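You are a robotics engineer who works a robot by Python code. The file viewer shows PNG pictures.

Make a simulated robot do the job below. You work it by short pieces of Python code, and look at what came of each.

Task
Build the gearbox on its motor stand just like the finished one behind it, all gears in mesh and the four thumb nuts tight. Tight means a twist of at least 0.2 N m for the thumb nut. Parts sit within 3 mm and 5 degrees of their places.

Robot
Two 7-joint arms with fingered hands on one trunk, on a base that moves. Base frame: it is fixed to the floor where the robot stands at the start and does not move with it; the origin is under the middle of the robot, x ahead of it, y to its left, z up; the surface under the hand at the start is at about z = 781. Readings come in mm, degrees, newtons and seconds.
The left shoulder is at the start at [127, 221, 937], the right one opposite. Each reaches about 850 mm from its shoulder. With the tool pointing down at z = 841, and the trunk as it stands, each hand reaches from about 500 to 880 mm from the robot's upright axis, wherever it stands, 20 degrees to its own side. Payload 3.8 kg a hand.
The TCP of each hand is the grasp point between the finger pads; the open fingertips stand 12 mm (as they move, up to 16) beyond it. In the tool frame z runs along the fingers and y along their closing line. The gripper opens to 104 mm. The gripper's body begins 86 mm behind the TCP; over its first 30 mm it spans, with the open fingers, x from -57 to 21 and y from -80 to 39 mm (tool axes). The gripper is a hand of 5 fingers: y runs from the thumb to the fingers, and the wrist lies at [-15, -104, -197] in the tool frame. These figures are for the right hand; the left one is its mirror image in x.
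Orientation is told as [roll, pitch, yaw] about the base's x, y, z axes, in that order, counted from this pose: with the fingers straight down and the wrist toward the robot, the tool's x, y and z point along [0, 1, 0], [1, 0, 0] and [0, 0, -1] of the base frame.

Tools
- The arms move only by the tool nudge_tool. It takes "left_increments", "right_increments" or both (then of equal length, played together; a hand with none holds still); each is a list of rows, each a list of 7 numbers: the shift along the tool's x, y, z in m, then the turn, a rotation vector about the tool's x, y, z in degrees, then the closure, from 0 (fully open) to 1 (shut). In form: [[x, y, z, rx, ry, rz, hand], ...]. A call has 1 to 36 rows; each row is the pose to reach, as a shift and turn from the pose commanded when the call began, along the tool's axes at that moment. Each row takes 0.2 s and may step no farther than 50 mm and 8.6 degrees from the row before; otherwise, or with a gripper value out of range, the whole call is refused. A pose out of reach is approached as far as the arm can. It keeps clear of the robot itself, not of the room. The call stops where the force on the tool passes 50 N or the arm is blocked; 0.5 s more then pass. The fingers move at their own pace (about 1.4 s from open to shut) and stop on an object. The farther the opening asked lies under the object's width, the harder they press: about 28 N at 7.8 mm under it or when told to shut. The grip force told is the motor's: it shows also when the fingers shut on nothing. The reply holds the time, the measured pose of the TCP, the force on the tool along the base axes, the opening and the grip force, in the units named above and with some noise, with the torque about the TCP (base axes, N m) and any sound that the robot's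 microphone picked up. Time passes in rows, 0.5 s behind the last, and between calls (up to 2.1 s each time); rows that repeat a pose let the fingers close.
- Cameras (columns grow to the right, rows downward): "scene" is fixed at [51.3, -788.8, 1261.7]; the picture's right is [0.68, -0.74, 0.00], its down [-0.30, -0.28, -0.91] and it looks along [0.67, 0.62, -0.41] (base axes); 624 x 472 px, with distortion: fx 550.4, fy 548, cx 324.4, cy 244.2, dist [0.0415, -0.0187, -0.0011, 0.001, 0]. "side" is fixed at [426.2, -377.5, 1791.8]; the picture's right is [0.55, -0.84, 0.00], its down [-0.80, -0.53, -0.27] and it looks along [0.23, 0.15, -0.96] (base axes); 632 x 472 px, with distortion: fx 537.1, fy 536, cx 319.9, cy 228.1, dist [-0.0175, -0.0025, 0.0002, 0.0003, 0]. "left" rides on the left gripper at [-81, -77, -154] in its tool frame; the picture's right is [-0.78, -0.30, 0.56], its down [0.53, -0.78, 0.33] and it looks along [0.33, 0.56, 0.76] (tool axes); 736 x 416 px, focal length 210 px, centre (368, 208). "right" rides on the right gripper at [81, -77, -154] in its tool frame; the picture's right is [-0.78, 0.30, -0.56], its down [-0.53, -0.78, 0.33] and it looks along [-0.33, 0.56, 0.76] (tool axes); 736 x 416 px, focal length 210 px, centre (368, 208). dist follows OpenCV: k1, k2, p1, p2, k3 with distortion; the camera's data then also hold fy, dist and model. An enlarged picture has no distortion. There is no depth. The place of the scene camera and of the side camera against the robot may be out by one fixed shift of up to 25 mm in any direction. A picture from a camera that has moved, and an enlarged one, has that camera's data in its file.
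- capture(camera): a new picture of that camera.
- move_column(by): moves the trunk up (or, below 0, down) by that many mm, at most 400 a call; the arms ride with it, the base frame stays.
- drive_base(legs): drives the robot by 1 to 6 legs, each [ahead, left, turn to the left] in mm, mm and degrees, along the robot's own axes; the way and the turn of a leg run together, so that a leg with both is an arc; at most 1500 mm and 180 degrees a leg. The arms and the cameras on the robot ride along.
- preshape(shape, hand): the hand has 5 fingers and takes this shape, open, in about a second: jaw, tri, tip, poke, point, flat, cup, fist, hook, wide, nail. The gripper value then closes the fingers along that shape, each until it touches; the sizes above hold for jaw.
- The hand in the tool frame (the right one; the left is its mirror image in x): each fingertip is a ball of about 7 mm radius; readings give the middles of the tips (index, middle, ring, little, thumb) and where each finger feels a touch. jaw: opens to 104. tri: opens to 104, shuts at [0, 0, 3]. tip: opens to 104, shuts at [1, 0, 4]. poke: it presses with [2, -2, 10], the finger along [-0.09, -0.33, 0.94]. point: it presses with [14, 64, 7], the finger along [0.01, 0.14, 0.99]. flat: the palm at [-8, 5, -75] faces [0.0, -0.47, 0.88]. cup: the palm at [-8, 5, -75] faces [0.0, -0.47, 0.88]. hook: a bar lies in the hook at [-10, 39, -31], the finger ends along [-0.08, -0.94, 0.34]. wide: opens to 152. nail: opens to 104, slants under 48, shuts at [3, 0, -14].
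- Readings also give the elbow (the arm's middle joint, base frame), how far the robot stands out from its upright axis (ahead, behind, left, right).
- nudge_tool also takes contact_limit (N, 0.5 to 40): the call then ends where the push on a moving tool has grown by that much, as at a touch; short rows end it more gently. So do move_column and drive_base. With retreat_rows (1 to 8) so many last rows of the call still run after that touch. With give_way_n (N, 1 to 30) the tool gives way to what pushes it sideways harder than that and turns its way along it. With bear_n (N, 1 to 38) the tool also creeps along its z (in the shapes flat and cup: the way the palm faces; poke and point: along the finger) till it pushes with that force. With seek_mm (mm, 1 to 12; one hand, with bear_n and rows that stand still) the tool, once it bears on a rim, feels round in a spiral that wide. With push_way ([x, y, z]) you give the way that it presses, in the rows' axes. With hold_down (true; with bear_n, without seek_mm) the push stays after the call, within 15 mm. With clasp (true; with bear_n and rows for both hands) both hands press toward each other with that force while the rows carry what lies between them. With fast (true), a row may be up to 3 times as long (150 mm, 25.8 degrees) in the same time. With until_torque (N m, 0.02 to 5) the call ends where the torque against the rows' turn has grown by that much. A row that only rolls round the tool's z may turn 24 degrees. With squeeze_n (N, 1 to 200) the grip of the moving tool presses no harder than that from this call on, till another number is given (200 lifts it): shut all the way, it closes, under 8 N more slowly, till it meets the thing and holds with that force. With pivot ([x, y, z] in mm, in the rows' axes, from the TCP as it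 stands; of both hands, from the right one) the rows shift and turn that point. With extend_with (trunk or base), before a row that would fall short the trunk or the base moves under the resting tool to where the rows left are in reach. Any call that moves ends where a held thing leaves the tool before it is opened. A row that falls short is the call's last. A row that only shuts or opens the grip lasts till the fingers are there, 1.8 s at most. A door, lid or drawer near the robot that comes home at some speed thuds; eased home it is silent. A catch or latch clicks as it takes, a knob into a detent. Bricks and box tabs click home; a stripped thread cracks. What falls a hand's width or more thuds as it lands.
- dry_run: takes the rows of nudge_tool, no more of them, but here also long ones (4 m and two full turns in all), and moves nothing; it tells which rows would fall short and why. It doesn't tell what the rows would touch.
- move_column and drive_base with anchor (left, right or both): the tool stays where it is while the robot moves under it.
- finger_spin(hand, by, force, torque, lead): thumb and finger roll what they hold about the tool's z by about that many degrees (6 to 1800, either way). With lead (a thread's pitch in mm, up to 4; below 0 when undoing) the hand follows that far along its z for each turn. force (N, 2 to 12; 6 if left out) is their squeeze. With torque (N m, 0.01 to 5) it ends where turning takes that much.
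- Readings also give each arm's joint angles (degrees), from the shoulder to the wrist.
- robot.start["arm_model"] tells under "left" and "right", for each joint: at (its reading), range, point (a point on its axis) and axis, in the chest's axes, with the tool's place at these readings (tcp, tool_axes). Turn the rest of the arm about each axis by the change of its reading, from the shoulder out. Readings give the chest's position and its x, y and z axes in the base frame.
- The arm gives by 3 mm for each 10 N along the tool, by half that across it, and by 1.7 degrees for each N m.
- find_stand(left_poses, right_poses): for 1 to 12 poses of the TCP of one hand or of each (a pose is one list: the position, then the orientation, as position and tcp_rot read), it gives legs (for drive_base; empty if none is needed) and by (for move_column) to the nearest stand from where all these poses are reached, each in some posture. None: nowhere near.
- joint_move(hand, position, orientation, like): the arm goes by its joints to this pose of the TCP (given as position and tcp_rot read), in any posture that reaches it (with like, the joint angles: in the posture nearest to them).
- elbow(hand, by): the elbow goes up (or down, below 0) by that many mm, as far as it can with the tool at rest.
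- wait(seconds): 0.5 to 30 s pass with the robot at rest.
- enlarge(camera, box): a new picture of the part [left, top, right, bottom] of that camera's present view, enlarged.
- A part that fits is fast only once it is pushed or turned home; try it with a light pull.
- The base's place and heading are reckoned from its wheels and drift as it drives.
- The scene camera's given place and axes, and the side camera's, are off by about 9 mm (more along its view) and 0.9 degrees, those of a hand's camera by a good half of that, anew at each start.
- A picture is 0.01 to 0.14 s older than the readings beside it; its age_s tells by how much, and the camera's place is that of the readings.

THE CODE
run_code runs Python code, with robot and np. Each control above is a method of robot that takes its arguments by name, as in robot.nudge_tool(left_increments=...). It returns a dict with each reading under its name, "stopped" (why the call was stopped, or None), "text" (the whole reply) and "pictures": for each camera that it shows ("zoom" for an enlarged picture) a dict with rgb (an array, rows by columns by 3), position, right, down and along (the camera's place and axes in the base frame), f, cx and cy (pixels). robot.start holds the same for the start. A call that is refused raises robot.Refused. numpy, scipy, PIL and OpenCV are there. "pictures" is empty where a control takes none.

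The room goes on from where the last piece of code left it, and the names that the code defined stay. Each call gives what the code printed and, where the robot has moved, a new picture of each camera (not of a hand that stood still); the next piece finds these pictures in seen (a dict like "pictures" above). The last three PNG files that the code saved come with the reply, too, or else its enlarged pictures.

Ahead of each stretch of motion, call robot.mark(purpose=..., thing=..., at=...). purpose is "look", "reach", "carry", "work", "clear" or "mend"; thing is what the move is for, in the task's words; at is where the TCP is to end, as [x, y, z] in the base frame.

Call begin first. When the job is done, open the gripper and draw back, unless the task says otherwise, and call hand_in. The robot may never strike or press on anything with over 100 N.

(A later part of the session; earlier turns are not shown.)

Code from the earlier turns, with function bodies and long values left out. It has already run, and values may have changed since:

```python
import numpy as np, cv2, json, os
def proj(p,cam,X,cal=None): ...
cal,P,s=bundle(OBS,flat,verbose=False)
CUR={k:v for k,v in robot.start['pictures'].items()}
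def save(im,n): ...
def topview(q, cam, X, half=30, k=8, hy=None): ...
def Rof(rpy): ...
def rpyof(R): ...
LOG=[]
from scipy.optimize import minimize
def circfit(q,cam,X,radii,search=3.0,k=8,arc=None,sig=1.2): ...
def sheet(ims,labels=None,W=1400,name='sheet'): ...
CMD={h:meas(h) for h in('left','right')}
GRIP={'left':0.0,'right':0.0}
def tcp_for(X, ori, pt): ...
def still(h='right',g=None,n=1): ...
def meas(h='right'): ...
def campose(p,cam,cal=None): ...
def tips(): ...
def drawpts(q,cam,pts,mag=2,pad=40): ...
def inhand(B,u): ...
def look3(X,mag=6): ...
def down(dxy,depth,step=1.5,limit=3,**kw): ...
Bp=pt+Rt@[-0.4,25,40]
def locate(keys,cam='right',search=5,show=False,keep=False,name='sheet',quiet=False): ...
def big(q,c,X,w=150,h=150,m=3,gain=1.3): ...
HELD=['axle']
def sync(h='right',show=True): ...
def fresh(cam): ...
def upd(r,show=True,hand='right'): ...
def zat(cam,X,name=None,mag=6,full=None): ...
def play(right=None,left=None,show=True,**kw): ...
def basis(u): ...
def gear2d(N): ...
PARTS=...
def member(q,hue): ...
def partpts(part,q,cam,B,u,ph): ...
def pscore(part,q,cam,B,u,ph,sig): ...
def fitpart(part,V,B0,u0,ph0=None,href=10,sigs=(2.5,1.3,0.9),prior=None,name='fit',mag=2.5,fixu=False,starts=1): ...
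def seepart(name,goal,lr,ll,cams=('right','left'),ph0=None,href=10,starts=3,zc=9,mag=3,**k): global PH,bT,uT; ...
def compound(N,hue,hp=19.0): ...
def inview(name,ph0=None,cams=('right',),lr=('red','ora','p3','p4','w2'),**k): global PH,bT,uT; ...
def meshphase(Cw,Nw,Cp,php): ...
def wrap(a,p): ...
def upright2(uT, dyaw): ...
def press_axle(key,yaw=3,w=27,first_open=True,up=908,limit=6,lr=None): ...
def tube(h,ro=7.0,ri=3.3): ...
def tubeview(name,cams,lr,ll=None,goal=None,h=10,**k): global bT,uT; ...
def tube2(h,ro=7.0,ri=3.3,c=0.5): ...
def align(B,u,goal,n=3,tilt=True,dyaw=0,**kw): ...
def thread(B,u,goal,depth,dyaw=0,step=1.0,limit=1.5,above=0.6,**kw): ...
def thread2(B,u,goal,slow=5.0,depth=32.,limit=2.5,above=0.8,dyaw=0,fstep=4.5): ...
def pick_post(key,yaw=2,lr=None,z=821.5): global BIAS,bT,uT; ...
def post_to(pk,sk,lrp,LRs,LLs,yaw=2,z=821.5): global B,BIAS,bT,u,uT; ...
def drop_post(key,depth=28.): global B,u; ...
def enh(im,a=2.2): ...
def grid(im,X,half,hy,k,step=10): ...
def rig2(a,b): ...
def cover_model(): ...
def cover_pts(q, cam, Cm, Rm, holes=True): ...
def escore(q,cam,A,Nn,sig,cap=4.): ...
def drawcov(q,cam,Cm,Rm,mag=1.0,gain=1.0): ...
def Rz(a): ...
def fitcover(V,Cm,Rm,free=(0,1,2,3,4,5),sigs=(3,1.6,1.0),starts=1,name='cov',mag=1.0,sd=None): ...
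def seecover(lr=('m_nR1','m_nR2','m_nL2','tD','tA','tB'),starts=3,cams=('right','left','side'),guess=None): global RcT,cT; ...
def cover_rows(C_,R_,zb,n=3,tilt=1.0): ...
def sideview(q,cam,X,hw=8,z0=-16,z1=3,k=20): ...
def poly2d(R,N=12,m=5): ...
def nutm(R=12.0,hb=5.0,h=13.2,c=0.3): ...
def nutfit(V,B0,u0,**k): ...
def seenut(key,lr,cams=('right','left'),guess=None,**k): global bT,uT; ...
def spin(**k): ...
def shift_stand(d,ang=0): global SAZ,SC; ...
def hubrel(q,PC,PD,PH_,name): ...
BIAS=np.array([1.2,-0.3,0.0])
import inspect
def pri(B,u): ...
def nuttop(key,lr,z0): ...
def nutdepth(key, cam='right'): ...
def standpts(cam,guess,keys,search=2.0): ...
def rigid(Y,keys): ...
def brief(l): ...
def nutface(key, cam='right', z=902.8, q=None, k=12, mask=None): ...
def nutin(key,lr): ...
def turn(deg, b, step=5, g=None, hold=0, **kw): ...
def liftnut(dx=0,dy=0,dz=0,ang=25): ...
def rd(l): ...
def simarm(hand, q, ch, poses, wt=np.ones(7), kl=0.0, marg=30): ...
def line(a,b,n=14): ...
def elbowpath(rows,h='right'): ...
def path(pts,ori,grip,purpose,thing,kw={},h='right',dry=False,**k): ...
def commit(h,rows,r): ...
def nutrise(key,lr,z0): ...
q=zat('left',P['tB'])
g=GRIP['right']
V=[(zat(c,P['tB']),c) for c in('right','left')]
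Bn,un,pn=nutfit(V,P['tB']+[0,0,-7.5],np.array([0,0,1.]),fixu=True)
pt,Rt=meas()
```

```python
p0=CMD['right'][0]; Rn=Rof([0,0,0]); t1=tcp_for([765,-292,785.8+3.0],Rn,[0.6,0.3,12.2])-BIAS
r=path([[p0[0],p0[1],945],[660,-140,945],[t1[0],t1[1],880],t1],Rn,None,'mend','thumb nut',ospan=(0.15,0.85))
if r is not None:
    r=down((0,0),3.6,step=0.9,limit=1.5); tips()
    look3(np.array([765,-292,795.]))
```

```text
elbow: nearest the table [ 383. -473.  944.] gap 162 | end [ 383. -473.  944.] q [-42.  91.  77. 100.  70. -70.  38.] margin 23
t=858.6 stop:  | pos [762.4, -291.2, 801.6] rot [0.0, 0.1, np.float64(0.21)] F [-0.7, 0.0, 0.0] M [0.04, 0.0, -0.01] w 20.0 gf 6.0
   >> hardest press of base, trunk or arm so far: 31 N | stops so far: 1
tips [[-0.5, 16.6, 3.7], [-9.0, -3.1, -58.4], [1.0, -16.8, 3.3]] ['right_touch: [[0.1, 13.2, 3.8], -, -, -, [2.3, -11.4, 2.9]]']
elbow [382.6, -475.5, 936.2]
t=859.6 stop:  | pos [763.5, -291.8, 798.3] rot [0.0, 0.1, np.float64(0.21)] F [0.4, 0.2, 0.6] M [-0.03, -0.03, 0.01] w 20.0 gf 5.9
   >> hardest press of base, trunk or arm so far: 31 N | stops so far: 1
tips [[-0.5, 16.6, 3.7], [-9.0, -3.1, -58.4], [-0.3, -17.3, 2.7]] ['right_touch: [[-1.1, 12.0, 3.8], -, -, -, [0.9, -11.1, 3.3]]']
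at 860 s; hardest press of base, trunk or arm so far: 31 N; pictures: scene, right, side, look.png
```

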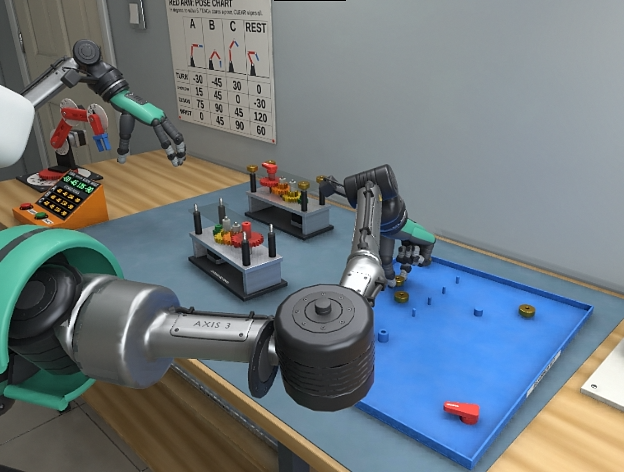

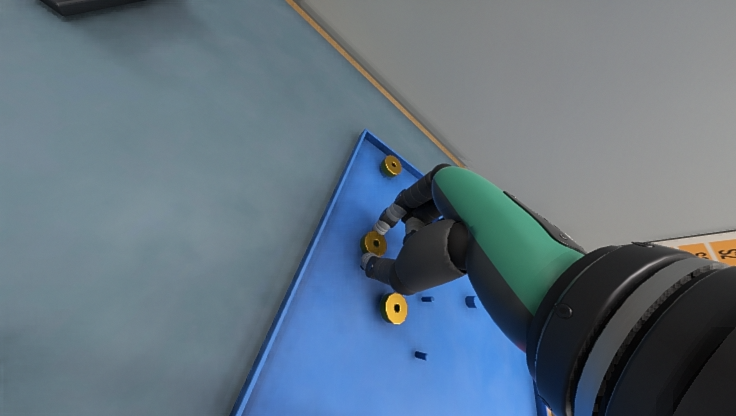

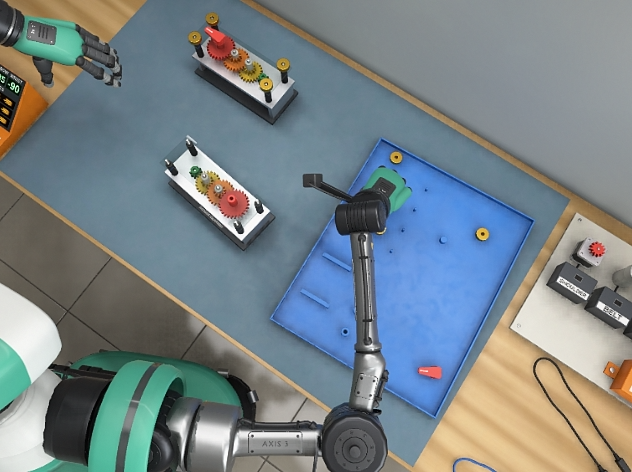

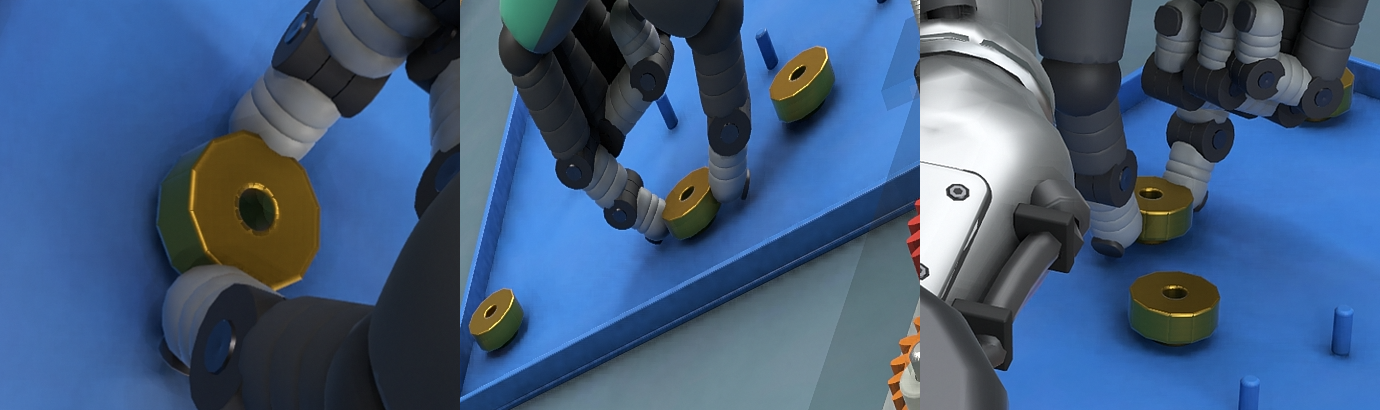

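```python
for c in('scene','side'): fresh(c)
Xp=np.array([545,-548,801.]); Xm=np.array([843,125,906.])
qs=zat('scene',Xp); qd=zat('side',Xp); ms=zat('scene',Xm); md=zat('side',Xm)
a=big(qs,'scene',Xp-[0,0,6],150,110,2.4,1.1); b_=big(ms,'scene',Xm-[0,0,6],110,110,2.4,1.1)
save(np.hstack([a,b_]),'look')
def gridtv(q,cam,X,half=35,k=9,step=5):
    im=topview(q,cam,X,half,k).copy()
    for v in np.arange(-half,half+.1,step):
        xw=np.round((X[0]+v)/step)*step; yw=np.round((X[1]+v)/step)*step
        r_=int(round((half-(xw-X[0]))*k)); c_=int(round((half-(yw-X[1]))*k))
        for t in range(0,int(2*half*k),6):
            if 0<=r_<im.shape[0]: im[r_,t]=(0,255,255)
            if 0<=c_<im.shape[1]: im[t,c_]=(0,255,255)
        if xw%10==0: cv2.putText(im,str(int(xw)),(0,r_-2),0,.4,(255,255,0),1)
        if yw%10==0: cv2.putText(im,str(int(yw)),(c_+2,12),0,.4,(255,255,0),1)
    return im
save(np.hstack([gridtv(qd,'side',Xp),gridtv(qs,'scene',Xp),gridtv(md,'side',Xm)]),'tv')
```

```text
scene origin 161 147 mag 2.4
scene origin 199 142 mag 2.4
at 860 s; hardest press of base, trunk or arm so far: 31 N; pictures: look.png, tv.png
```

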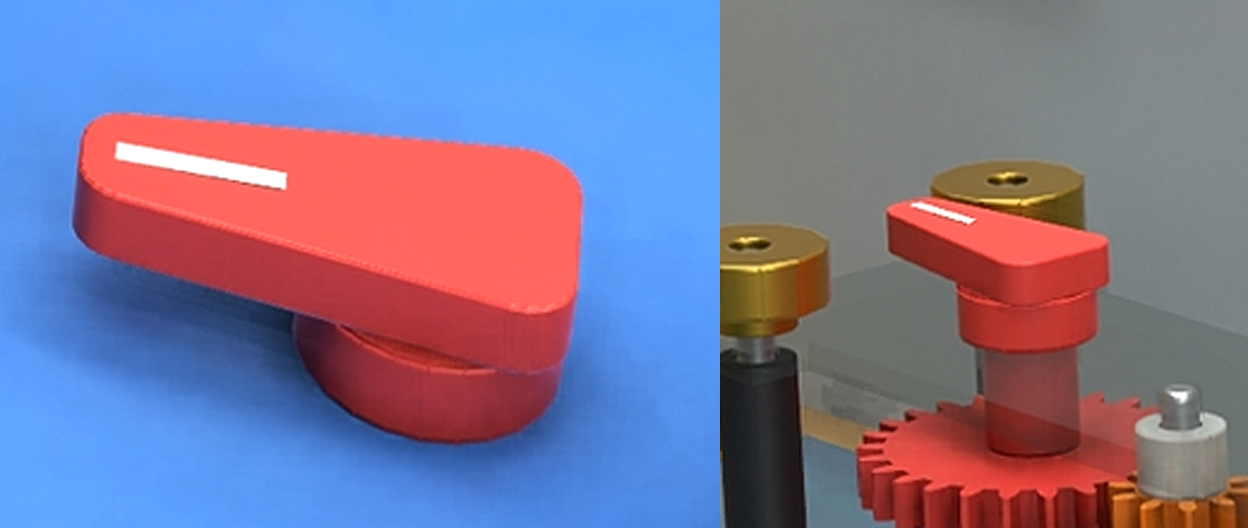

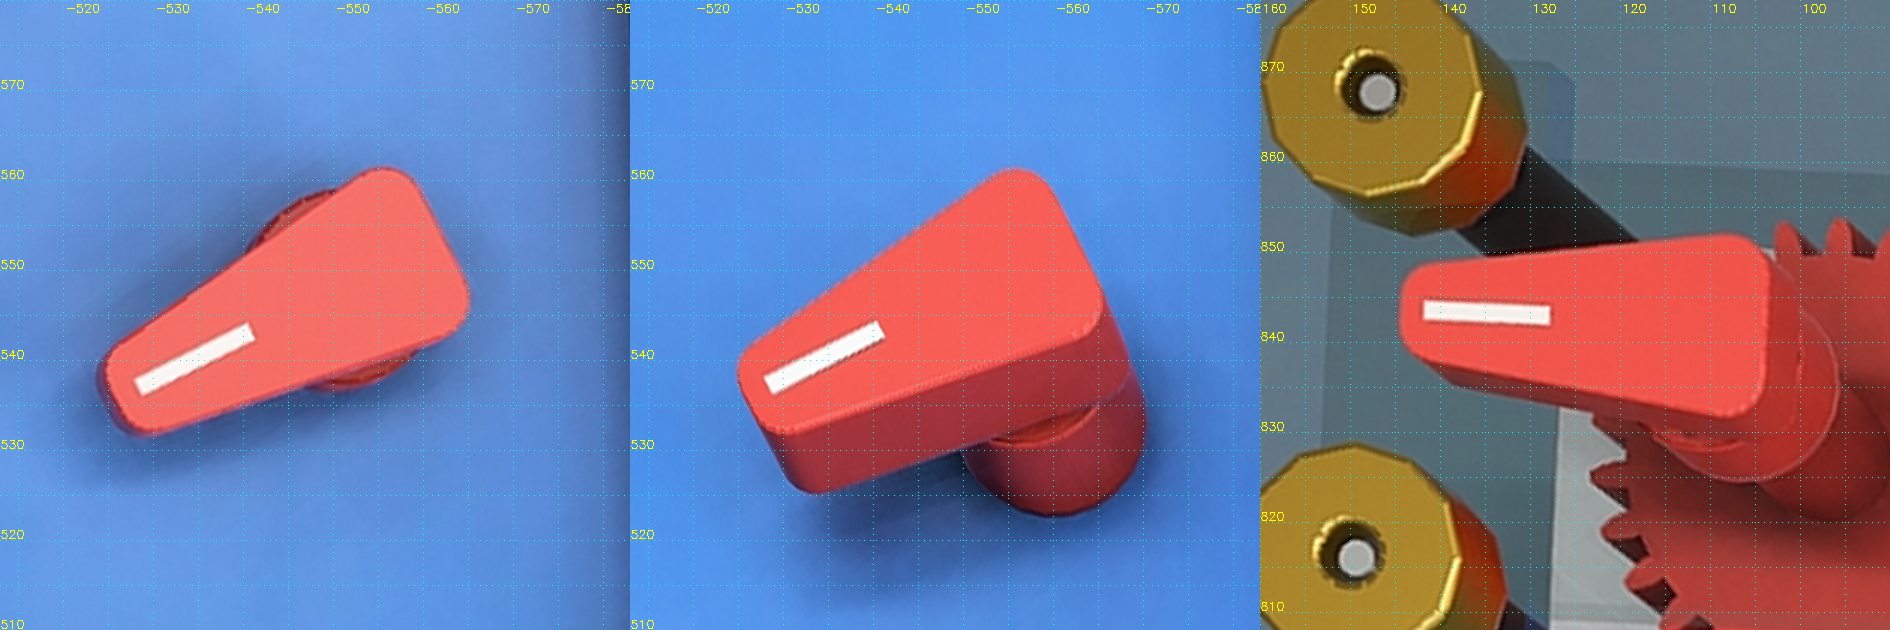

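```python
X=np.array([560,-575,797.3]); qd=zat('side',X,mag=5); qs=zat('scene',X,mag=4)
save(np.hstack([gridtv(qd,'side',X,45,8,10),gridtv(qs,'scene',X,45,8,10)]),'tv')
for l in LOG:
    if 'clock: 325.0' in l or 'clock: 326.2' in l or 'clock: 342.1' in l or 'clock: 69.8' in l or 'clock: 219.6' in l: print([x for x in l.split('\n') if x.startswith(('right_fingertips','right_gripper_width','right_touch'))])
```

```text
['right_gripper_width: 22.8', 'right_fingertips: [[9.2, 18.8, 5.3], [-9.3, 18.2, 3.7], [-24.9, -6.7, -55.6], [-36.4, -8.1, -62.7], [0.1, -19.7, 3.0]]', 'right_touch: [[7.2, 19.9, 11.4], -, -, -, -]']
['right_gripper_width: 27.6', 'right_fingertips: [[8.5, 21.1, 2.8], [-7.9, 20.9, 3.3], [-24.9, -6.7, -54.6], [-35.7, -8.3, -61.3], [0.1, -22.3, 3.6]]']
['right_gripper_width: 59.5', 'right_fingertips: [[9.5, 37.3, 4.5], [-8.5, 37.7, 4.8], [-25.1, -7.2, -55.8], [-36.3, -7.9, -61.5], [-0.1, -38.7, 2.7]]']
['right_gripper_width: 44.1', 'right_fingertips: [[9.4, 29.0, 4.0], [-8.9, 29.2, 4.2], [-24.8, -6.7, -57.7], [-36.6, -8.3, -63.8], [-0.2, -30.9, 3.2]]', 'right_touch: [[8.7, 24.0, 4.1], [-8.8, 24.0, 4.1], -, -, [0.6, -25.7, 2.9]]']
['right_gripper_width: 90.3', 'right_fingertips: [[9.1, 51.9, 3.9], [-9.1, 51.8, 4.5], [-24.1, -7.1, -55.6], [-36.2, -9.2, -61.5], [-0.8, -53.2, 2.6]]']
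at 860 s; hardest press of base, trunk or arm so far: 31 N; pictures: tv.png
```

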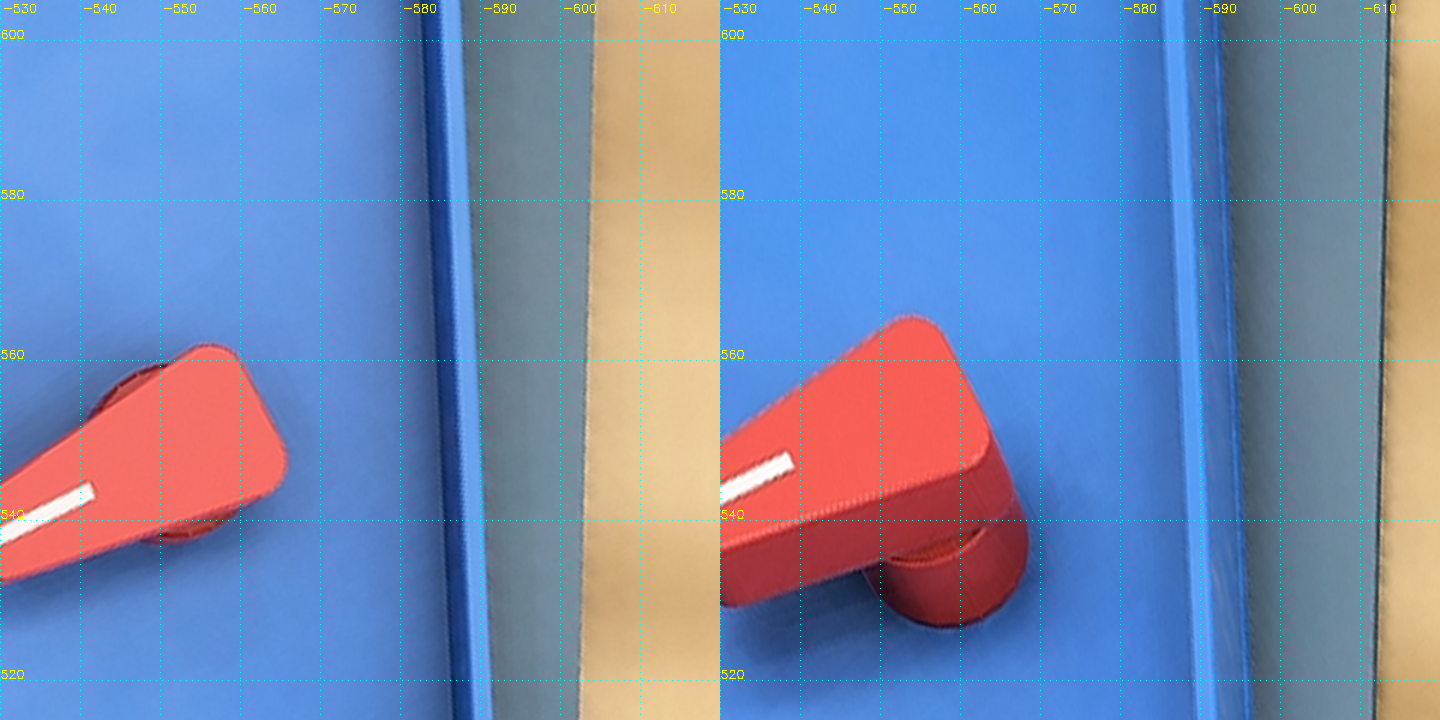

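```python
robot.mark(purpose='mend',thing='thumb nut',at=CMD['right'][0].tolist())
r=play(right=still(g=0.62))
locate(['n1','n3'],search=3); 
Y,s,vis=circfit(zat('right',[765,-292,798.7]),'right',[764.5,-292,798.7],[3.4,11.9],3.0); P['n2']=Y*[1,1,0]+[0,0,798.8]; print('nut set at',P['n2'])
PHUB=np.array([549.0,-552.6,801.0]); PAZ=116.7
Rp_=Rof([0,0,PAZ-180]); tp=tcp_for(PHUB-[0,0,3.3],Rp_,[0.2,11.0,3.6])-BIAS; p0=CMD['right'][0]
rows=path([[p0[0],p0[1],880],[650,-430,900],[tp[0],tp[1],870],tp],Rp_,0.55,'reach','pointer',dry=True,ospan=(0.15,.8)); print(tp)
```

```text
t=861.2 stop:  | pos [763.4, -291.8, 798.1] rot [0.0, 0.1, np.float64(0.21)] F [-0.2, 0.1, 0.0] M [0.0, 0.03, 0.01] w 39.0 gf 0.0
   >> hardest press of base, trunk or arm so far: 31 N | stops so far: 1
right corr [ 0.37  0.95 -0.84  0.09  0.01  0.05] n 2 dropped [] rms 0.15 | true [ 764.43 -292.91  797.8 ] [0.12 0.07 0.1 ] minus cmd [ 0.93 -0.61  0.4 ]
nut set at [ 764.25 -292.74  798.8 ]
elbow: nearest the table [ 302. -503.  880.] gap 122 | end [ 197. -500.  842.] q [ -34.   48.   88.  123.   46. -106.   63.] margin 0
[ 542.68 -542.56  801.3 ]
at 861 s; hardest press of base, trunk or arm so far: 31 N; pictures: scene, right, side, 3543_zoom.png, 3544_zoom.png, 3545_zoom.png
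```

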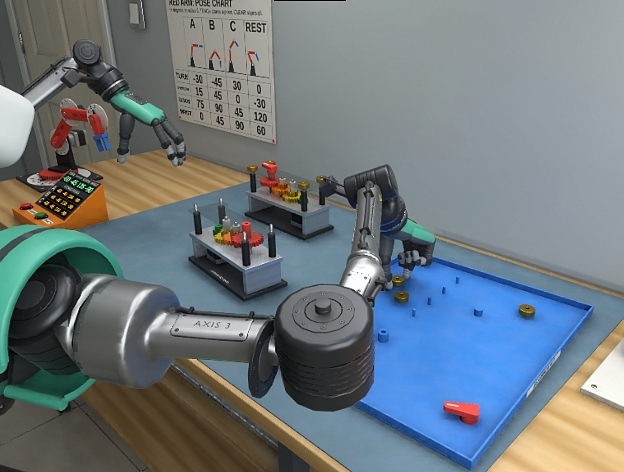

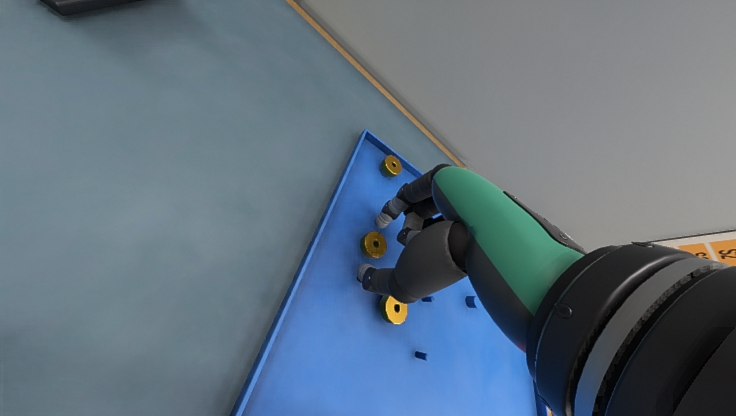

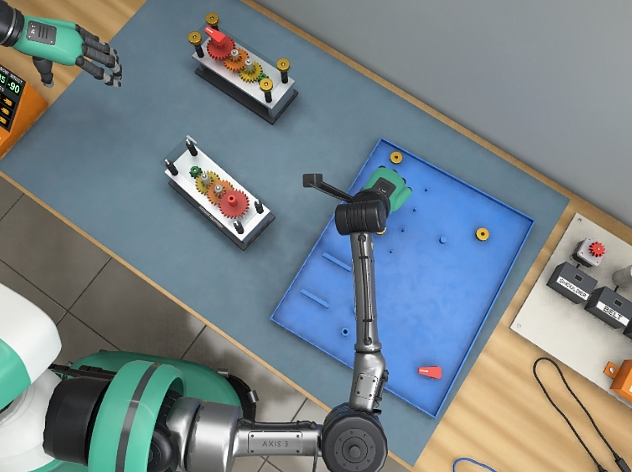

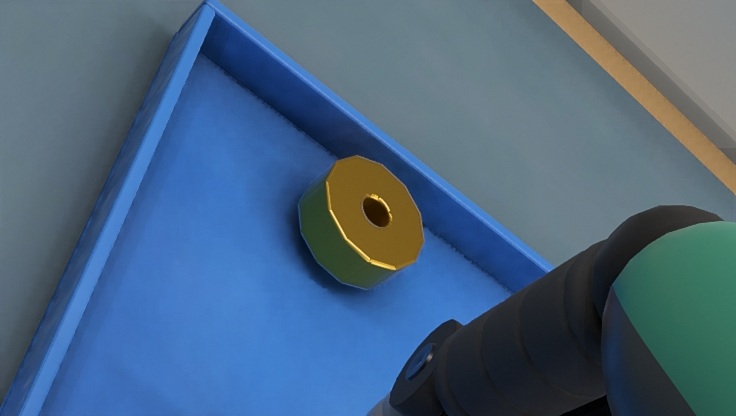

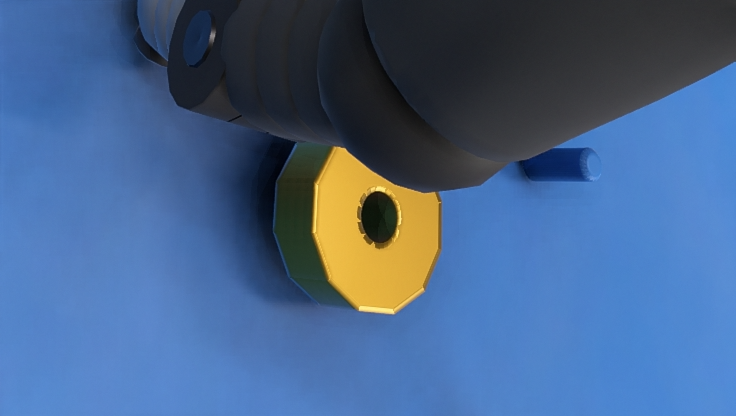

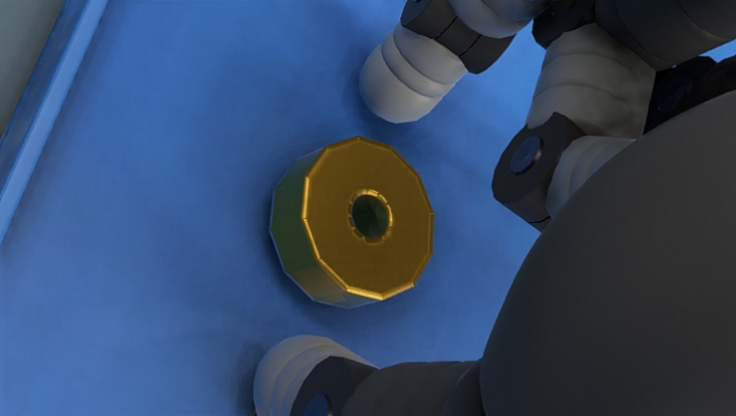

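```python
def shape(s,h='right'):
    r=upd(robot.preshape(shape=s,hand=h),hand=h); LOG.append(r['text']); GRIP[h]=0.0; fresh(h); sync(h); return r
p0=CMD['right'][0]
r=path([[p0[0],p0[1],890],[650,-430,905],[tp[0],tp[1],890],[tp[0],tp[1],860]],Rp_,0.3,'reach','pointer',ospan=(0.15,.9),gspan=(.3,1))
print(r['right_joint angles'])
r=shape('tri')
fresh('scene'); fresh('side')
print({k:np.round(proj(CUR['right'],'right',P[k])) for k in('n1','n2','n3','n4','peg')})
q=zat('right',PHUB+[-4,8,0],mag=5); save(gridtv(q,'right',PHUB+[-4,8,0],30,12),'tv')
```

```text
elbow: nearest the table [ 314. -501.  887.] gap 122 | end [ 223. -508.  863.] q [ -35.   54.   98.  119.   50. -113.   60.] margin 0
t=864.8 stop:  | pos [543.5, -542.9, 860.8] rot [0.1, 0.0, np.float64(-63.29)] F [-0.3, -0.5, 0.5] M [-0.03, -0.02, -0.02] w 75.0 gf 0.1
   >> hardest press of base, trunk or arm so far: 31 N | stops so far: 1
tips [[0.2, 41.8, 4.3], [-8.2, -4.2, -48.0], [0.5, -44.1, 3.0]] []
elbow [211.4, -513.5, 882.5]
[-41.5, 53.8, 100.6, 119.6, 52.9, -110.5, 62.5]
t=865.7 stop:  | pos [543.9, -542.9, 860.3] rot [0.1, 0.0, np.float64(-63.29)] F [-1.0, 0.1, -0.4] M [0.02, 0.01, -0.02] w 92.5 gf 0.0
   sync [ 543.09 -543.17  860.39] moved [ 0.41 -0.6   0.39]
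{'n1': array([-949., -124.]), 'n2': array([-557.,  164.]), 'n3': array([-198.,  214.]), 'n4': array([151.,  46.]), 'peg': array([98., 99.])}
at 866 s; hardest press of base, trunk or arm so far: 31 N; pictures: scene, right, side, tv.png
```

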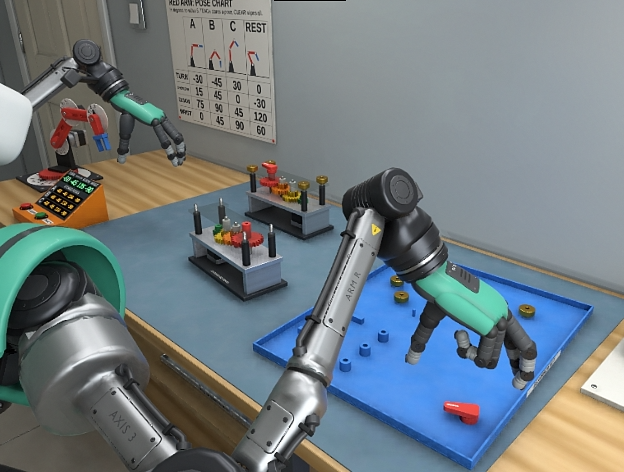

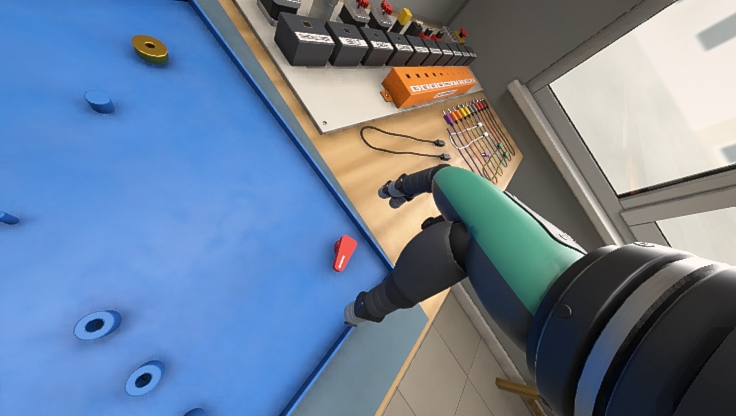

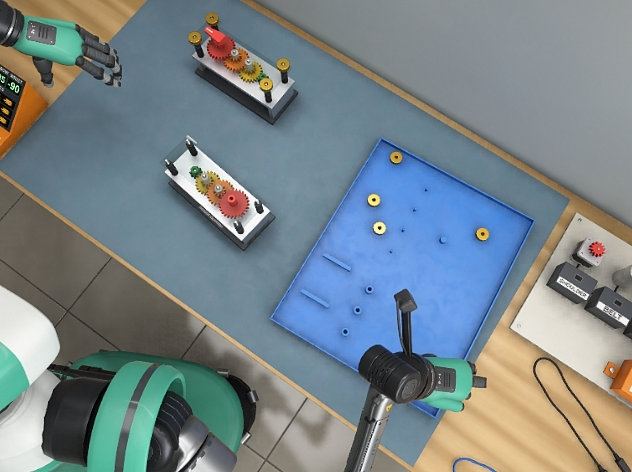

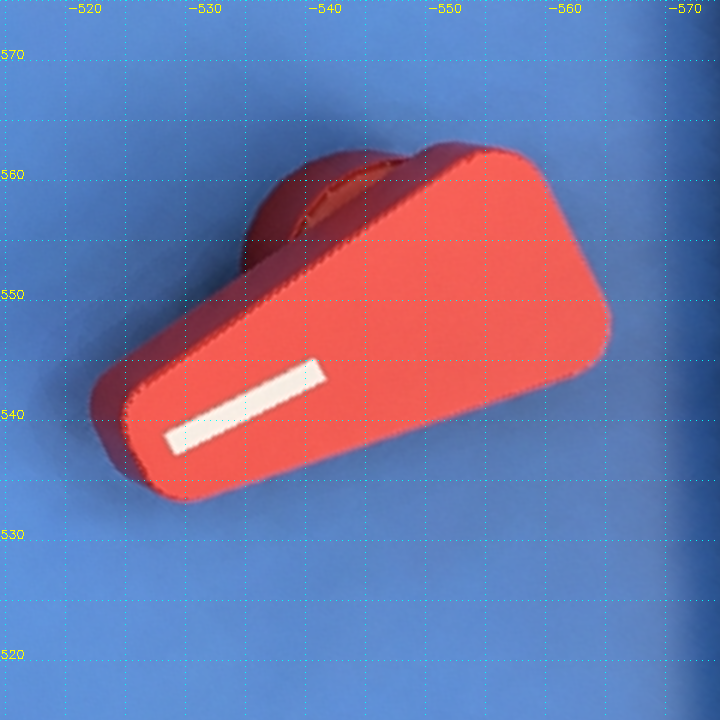

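```python
def ptr_outline(x0=-10.7,x1=30.0,w0=10.8,w1=4.9,r=4.0,n=70):
    V=np.array([[x1,w1],[x0,w0],[x0,-w0],[x1,-w1]]); Ns=[]
    for i in range(4):
        e=V[(i+1)%4]-V[i]; Ns.append(np.array([e[1],-e[0]])/np.linalg.norm(e))
    Cc=[np.linalg.solve(np.array([Ns[i-1],Ns[i]]),[Ns[i-1]@V[i]-r,Ns[i]@V[i]-r]) for i in range(4)]; O=[]
    for i in range(4):
        a0,a1=np.arctan2(Ns[i-1][1],Ns[i-1][0]),np.arctan2(Ns[i][1],Ns[i][0]); a1+=2*np.pi*(a1<a0)
        for a in np.linspace(a0,a1,5): O.append([*(Cc[i]+r*np.array([np.cos(a),np.sin(a)])),np.cos(a),np.sin(a)])
        A,Bq=Cc[i],Cc[(i+1)%4]; m=int(np.linalg.norm(Bq-A)/1.6)
        for t in (np.arange(m)+.5)/max(m,1): O.append([*(A+(Bq-A)*t+r*Ns[i]),*Ns[i]])
    return np.array(O)
def ptr_part(dx=0,H=15.2,rr=10.75):
    O=ptr_outline(); O[:,0]+=dx
    L=np.array([[x+dx,s,0,s] for x in np.linspace(14,26.5,8) for s in(1,-1)]+[[13.25+dx,y,-1,0] for y in(-.5,0,.5)]+[[27.2+dx,y,1,0] for y in(-.5,0,.5)],float)
    a=np.radians(np.arange(0,360,8)); Cr=np.stack([rr*np.cos(a),rr*np.sin(a),np.cos(a),np.sin(a)],1)
    return {'layers':[(O,H,'top',0),(L,H,'top',0),(Cr,0.0,'near',None)],'N':[1]}
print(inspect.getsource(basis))
V=[(zat('right',PHUB+[-4,8,-5],mag=5),'right'),(zat('scene',PHUB+[-4,8,-5]),'scene')]
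e1,e2=basis(np.array([0,0,1.])); print(e1,e2)
ph0=np.degrees(np.arctan2(np.array([np.cos(np.radians(PAZ)),np.sin(np.radians(PAZ)),0])@e2,np.array([np.cos(np.radians(PAZ)),np.sin(np.radians(PAZ)),0])@e1))
for c in V:
    res=[]
    for dx in(-1,-.5,0,.5,1):
        part=ptr_part(dx); B0=PHUB-[0,0,15.2]-dx*np.array([np.cos(np.radians(PAZ)),np.sin(np.radians(PAZ)),0])+([1,-.6,0] if c[1]=='right' else 0*PHUB)
        def f(x,sg): return -pscore(part,c[0],c[1],B0+[x[0],x[1],0],np.array([0,0,1.]),[ph0+x[2]],sg)
        y=np.zeros(3)
        for sg in(2.5,1.2): s=minimize(f,y,args=(sg,),method='Nelder-Mead',options=dict(xatol=.02,fatol=.02,initial_simplex=np.vstack([y,y+np.eye(3)*.5]))); y=s.x
        res.append((dx,round(-s.fun),np.round(B0+[y[0],y[1],0],2)[:2].tolist(),round(PAZ+y[2],1)))
    print(c[1],res)
PARTS['ptr']=ptr_part(0)
Bp,up,php=fitpart(PARTS['ptr'],V[:1],PHUB+[1,-.6,-15.2],np.array([0,0,1.]),[ph0],fixu=True,mag=2.5,prior=lambda B,u:20*(B[2]-785.8)**2); print(Bp,php)
```

```text
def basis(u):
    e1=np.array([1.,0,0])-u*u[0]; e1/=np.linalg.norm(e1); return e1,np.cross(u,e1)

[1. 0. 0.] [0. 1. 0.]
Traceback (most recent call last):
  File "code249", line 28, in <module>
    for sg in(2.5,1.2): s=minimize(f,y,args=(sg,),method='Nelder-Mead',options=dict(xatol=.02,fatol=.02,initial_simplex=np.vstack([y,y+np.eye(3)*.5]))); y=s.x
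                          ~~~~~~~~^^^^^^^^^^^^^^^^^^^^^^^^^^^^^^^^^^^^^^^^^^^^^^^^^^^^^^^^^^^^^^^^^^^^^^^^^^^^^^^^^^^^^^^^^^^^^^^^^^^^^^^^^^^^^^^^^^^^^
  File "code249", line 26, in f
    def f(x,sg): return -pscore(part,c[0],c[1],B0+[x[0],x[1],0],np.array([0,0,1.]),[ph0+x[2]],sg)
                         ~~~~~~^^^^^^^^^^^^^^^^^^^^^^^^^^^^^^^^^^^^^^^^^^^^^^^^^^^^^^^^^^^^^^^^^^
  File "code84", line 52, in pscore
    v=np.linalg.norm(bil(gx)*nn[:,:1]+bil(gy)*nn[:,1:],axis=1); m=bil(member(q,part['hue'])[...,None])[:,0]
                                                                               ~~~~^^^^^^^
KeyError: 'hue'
at 868 s; hardest press of base, trunk or arm so far: 31 N; pictures: 3559_zoom.png, 3560_zoom.png
```

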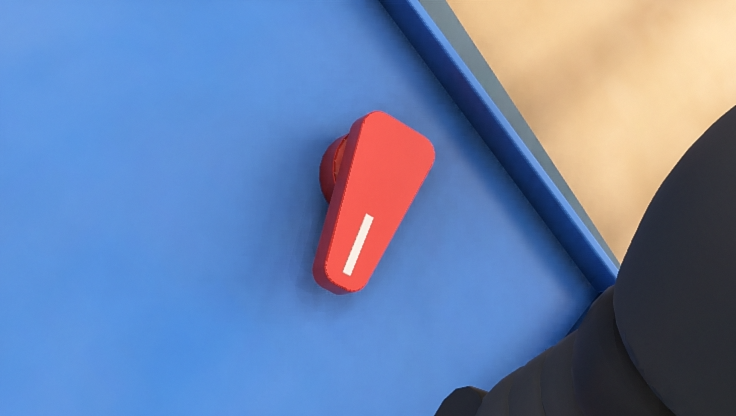

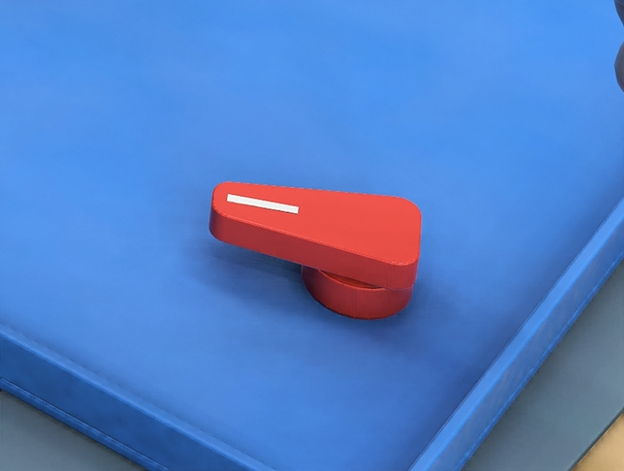

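```python
_pp=ptr_part
def ptr_part(dx=0,H=15.2,rr=10.75): return dict(_pp(dx,H,rr),hue=PARTS['red']['hue'])
dirv=np.array([np.cos(np.radians(PAZ)),np.sin(np.radians(PAZ)),0])
def fitptr1(c,part,B0,ph):
    def f(x,sg): return -pscore(part,c[0],c[1],B0+[x[0],x[1],0],np.array([0,0,1.]),[ph+x[2]],sg)
    y=np.zeros(3)
    for sg in(2.5,1.2): s=minimize(f,y,args=(sg,),method='Nelder-Mead',options=dict(xatol=.02,fatol=.02,initial_simplex=np.vstack([y,y+np.eye(3)*.5]))); y=s.x
    return -s.fun,B0+[y[0],y[1],0],ph+y[2]
best=[]
for dx in(-1,-.5,0,.5,1):
  for H in(14.4,14.8,15.2,15.6):
    for rr in(10.2,10.6,11.0):
        o=[fitptr1(c,ptr_part(dx,H,rr),PHUB-[0,0,15.2]-dx*dirv+(np.array([1,-.6,0]) if c[1]=='right' else 0),PAZ) for c in V]
        best.append((o[0][0]+o[1][0],dx,H,rr,np.round(o[0][1][:2],2),np.round(o[1][1][:2],2),round(o[0][2],1),round(o[1][2],1)))
best.sort(key=lambda t:-t[0])
for b in best[:6]: print(b)
_,dx,H,rr,*_r=best[0]; PARTS['ptr']=ptr_part(dx,H,rr); ims=[]
for c,Bq,ph in zip(V,best[0][4:6],best[0][6:8]):
    A,Nn=partpts(PARTS['ptr'],c[0],c[1],np.array([*Bq,785.8]),np.array([0,0,1.]),[ph]); ims.append(drawpts(c[0],c[1],[(a,a) for a in A],3,25))
sheet([i.astype(np.uint8) for i in ims],W=1800,name='fit')
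```

```text
(np.float64(591.4709628911014), 0, 14.8, 10.2, array([ 550.16, -553.  ]), array([ 549.24, -552.71]), np.float64(117.1), np.float64(115.7))
(np.float64(591.4350422655491), 0, 15.2, 10.2, array([ 550.17, -552.88]), array([ 548.85, -552.82]), np.float64(117.0), np.float64(115.9))
(np.float64(589.0672591692539), 0, 14.4, 10.6, array([ 550.09, -553.34]), array([ 549.76, -552.38]), np.float64(116.8), np.float64(116.0))
(np.float64(587.5767865606788), 0, 14.4, 10.2, array([ 550.2 , -553.06]), array([ 549.45, -552.62]), np.float64(117.6), np.float64(115.0))
(np.float64(587.3134119628492), 0, 14.8, 10.6, array([ 550.12, -553.12]), array([ 549.31, -552.59]), np.float64(116.9), np.float64(116.0))
(np.float64(585.5223380866937), -0.5, 14.4, 10.6, array([ 549.85, -552.93]), array([ 549.35, -552.16]), np.float64(116.7), np.float64(115.4))
at 868 s; hardest press of base, trunk or arm so far: 31 N; pictures: fit.png
```

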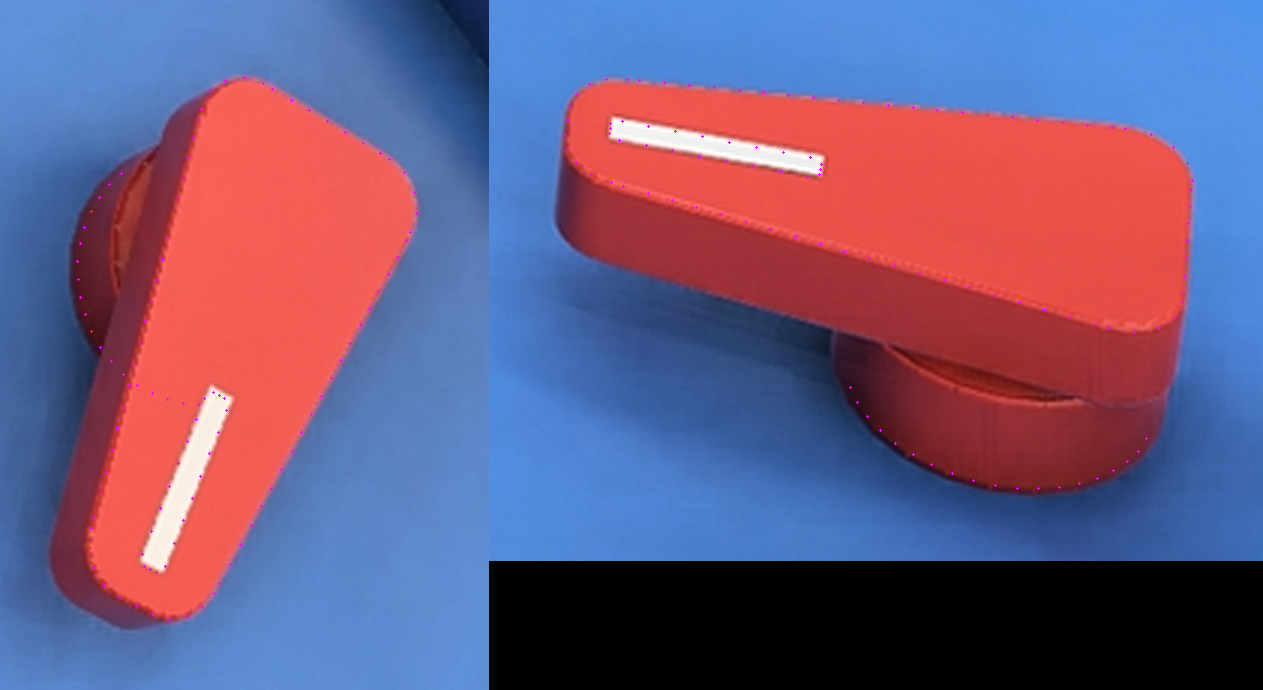

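```python
PARTS['ptr']=ptr_part(0,15.0,10.7)
pt,Rt=meas(); off=pt-CMD['right'][0]; print(off,rpyof(Rt))
Rp_=Rof([0,0,117.0-180]); tp=tcp_for([550.15,-553.05,797.7],Rp_,[0.2,10.7,3.6])-off*[1,1,0]-[0,0,0.2]
r=path([[tp[0],tp[1],830],tp],Rp_,0.545,'reach','pointer',v=20,acc=7,gspan=(0,0.65))
if r is not None:
    fresh('right'); pt,Rt=meas()
    V=[(zat('right',PHUB+[-4,8,-5],mag=5),'right')]
    Bp,up,php=fitpart(PARTS['ptr'],V,np.array([550.15,-553.05,785.8]),np.array([0,0,1.]),[117.0],fixu=True,mag=2.5,prior=lambda B,u:20*(B[2]-785.8)**2); print(Bp,php,'tool',Rt.T@(Bp-pt))
    look3(PHUB+[-4,8,-5])
```

```text
[ 0.9  -0.34  0.89] [  0.12  -0.04 -63.2 ]
elbow: nearest the table [ 210. -510.  880.] gap 192 | end [ 185. -506.  871.] q [ -43.   48.   92.  123.   50. -101.   66.] margin 5
t=871.7 stop:  | pos [544.1, -542.4, 801.1] rot [0.1, 0.0, np.float64(-63.29)] F [-0.7, -0.2, -0.2] M [0.01, 0.0, -0.02] w 47.6 gf 0.1
   >> hardest press of base, trunk or arm so far: 31 N | stops so far: 1
tips [[8.1, 29.3, 3.8], [-8.8, 30.8, 5.2], [-0.8, -32.3, 2.1]] []
elbow [185.1, -503.4, 867.4]
[ 549.3  -553.71  785.71] [np.float64(116.42033092422336)] tool [ 1.16 11.03 15.53]
at 872 s; hardest press of base, trunk or arm so far: 31 N; pictures: scene, right, side, fit.png, look.png
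```

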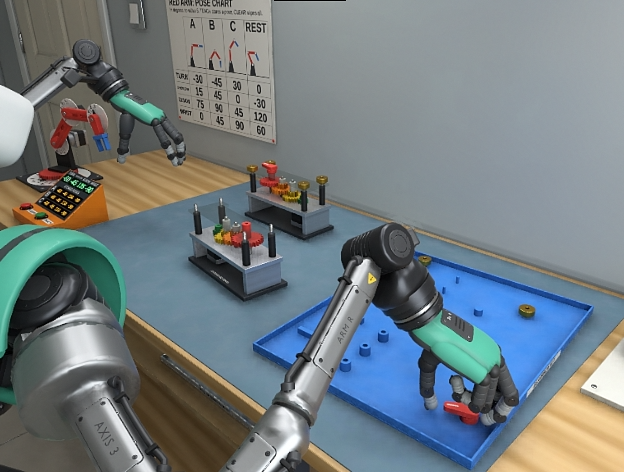

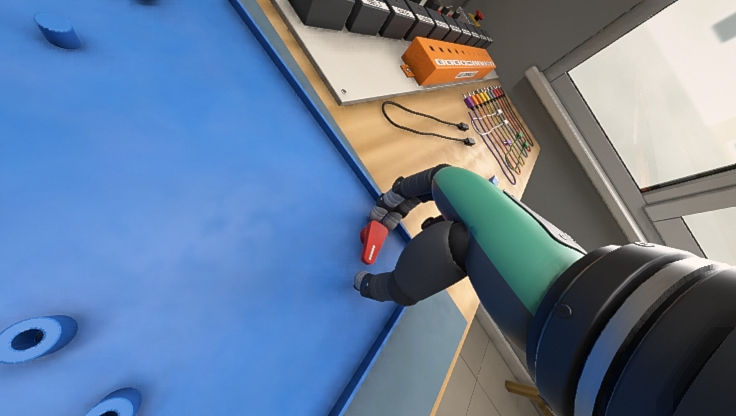

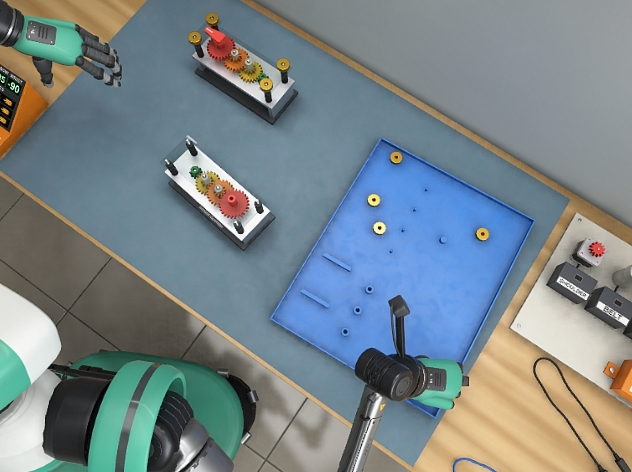

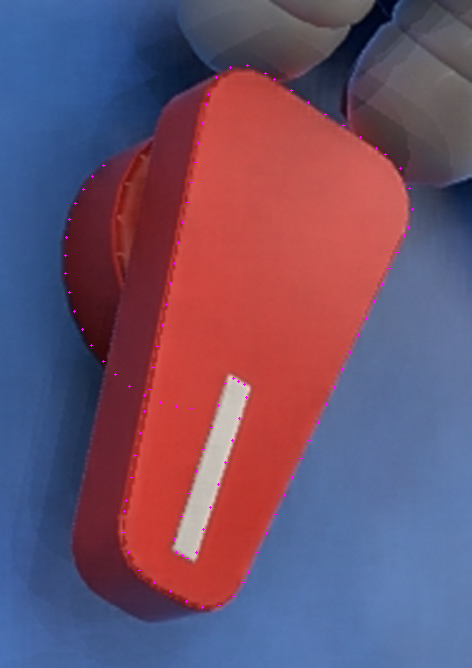

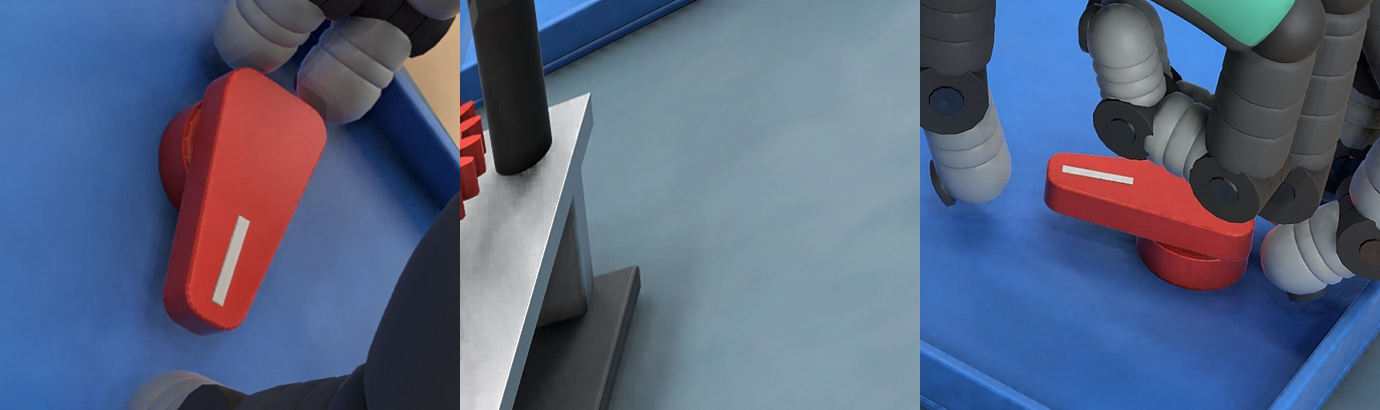

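```python
robot.mark(purpose='reach',thing='pointer',at=CMD['right'][0].tolist()); HELD[0]='pointer'
d=[0.0011,0.0017,0.0003]
r=play(right=[d+[0,0,0,0.56],d+[0,0,0,1.0],d+[0,0,0,1.0]],squeeze_n=8); tips()
fresh('right'); pt,Rt=meas()
V=[(zat('right',PHUB+[-4,8,-5],mag=5),'right')]
Bp,up,php=fitpart(PARTS['ptr'],V,np.array([550.0,-553.3,785.8]),np.array([0,0,1.]),[117.0],mag=2.5,prior=lambda B,u:20*(B[2]-785.8)**2+300*np.sum(u[:2]**2)/0.05**2*0.02); bT,uT=inhand(Bp,up); print(Bp,up*100,php,'tool',bT,uT*100, php[0]-rpyof(Rt)[2])
```

```text
t=873.3 stop:  | pos [543.9, -544.0, 800.4] rot [0.1, 0.0, np.float64(-63.29)] F [0.0, -0.6, 1.2] M [0.0, -0.05, 0.01] w 35.8 gf 6.3
   >> hardest press of base, trunk or arm so far: 31 N | stops so far: 1
tips [[8.5, 24.9, 3.6], [-8.5, 23.1, 4.0], [0.0, -27.9, 3.2]] ['right_mean force: [0.11, -0.1, 0.12]', 'right_touch: [[8.0, 19.8, 4.3], [-6.3, 20.2, 4.0], -, -, [-0.2, -20.6, 3.3]]']
[ 549.22 -553.16  785.73] [-0.89 -2.05 99.98] [np.float64(116.76396355664197)] tool [ 0.37  8.8  15.86] [ -1.52   1.49 -99.98] 180.00970726562548
at 873 s; hardest press of base, trunk or arm so far: 31 N; pictures: scene, right, side, fit.png
```

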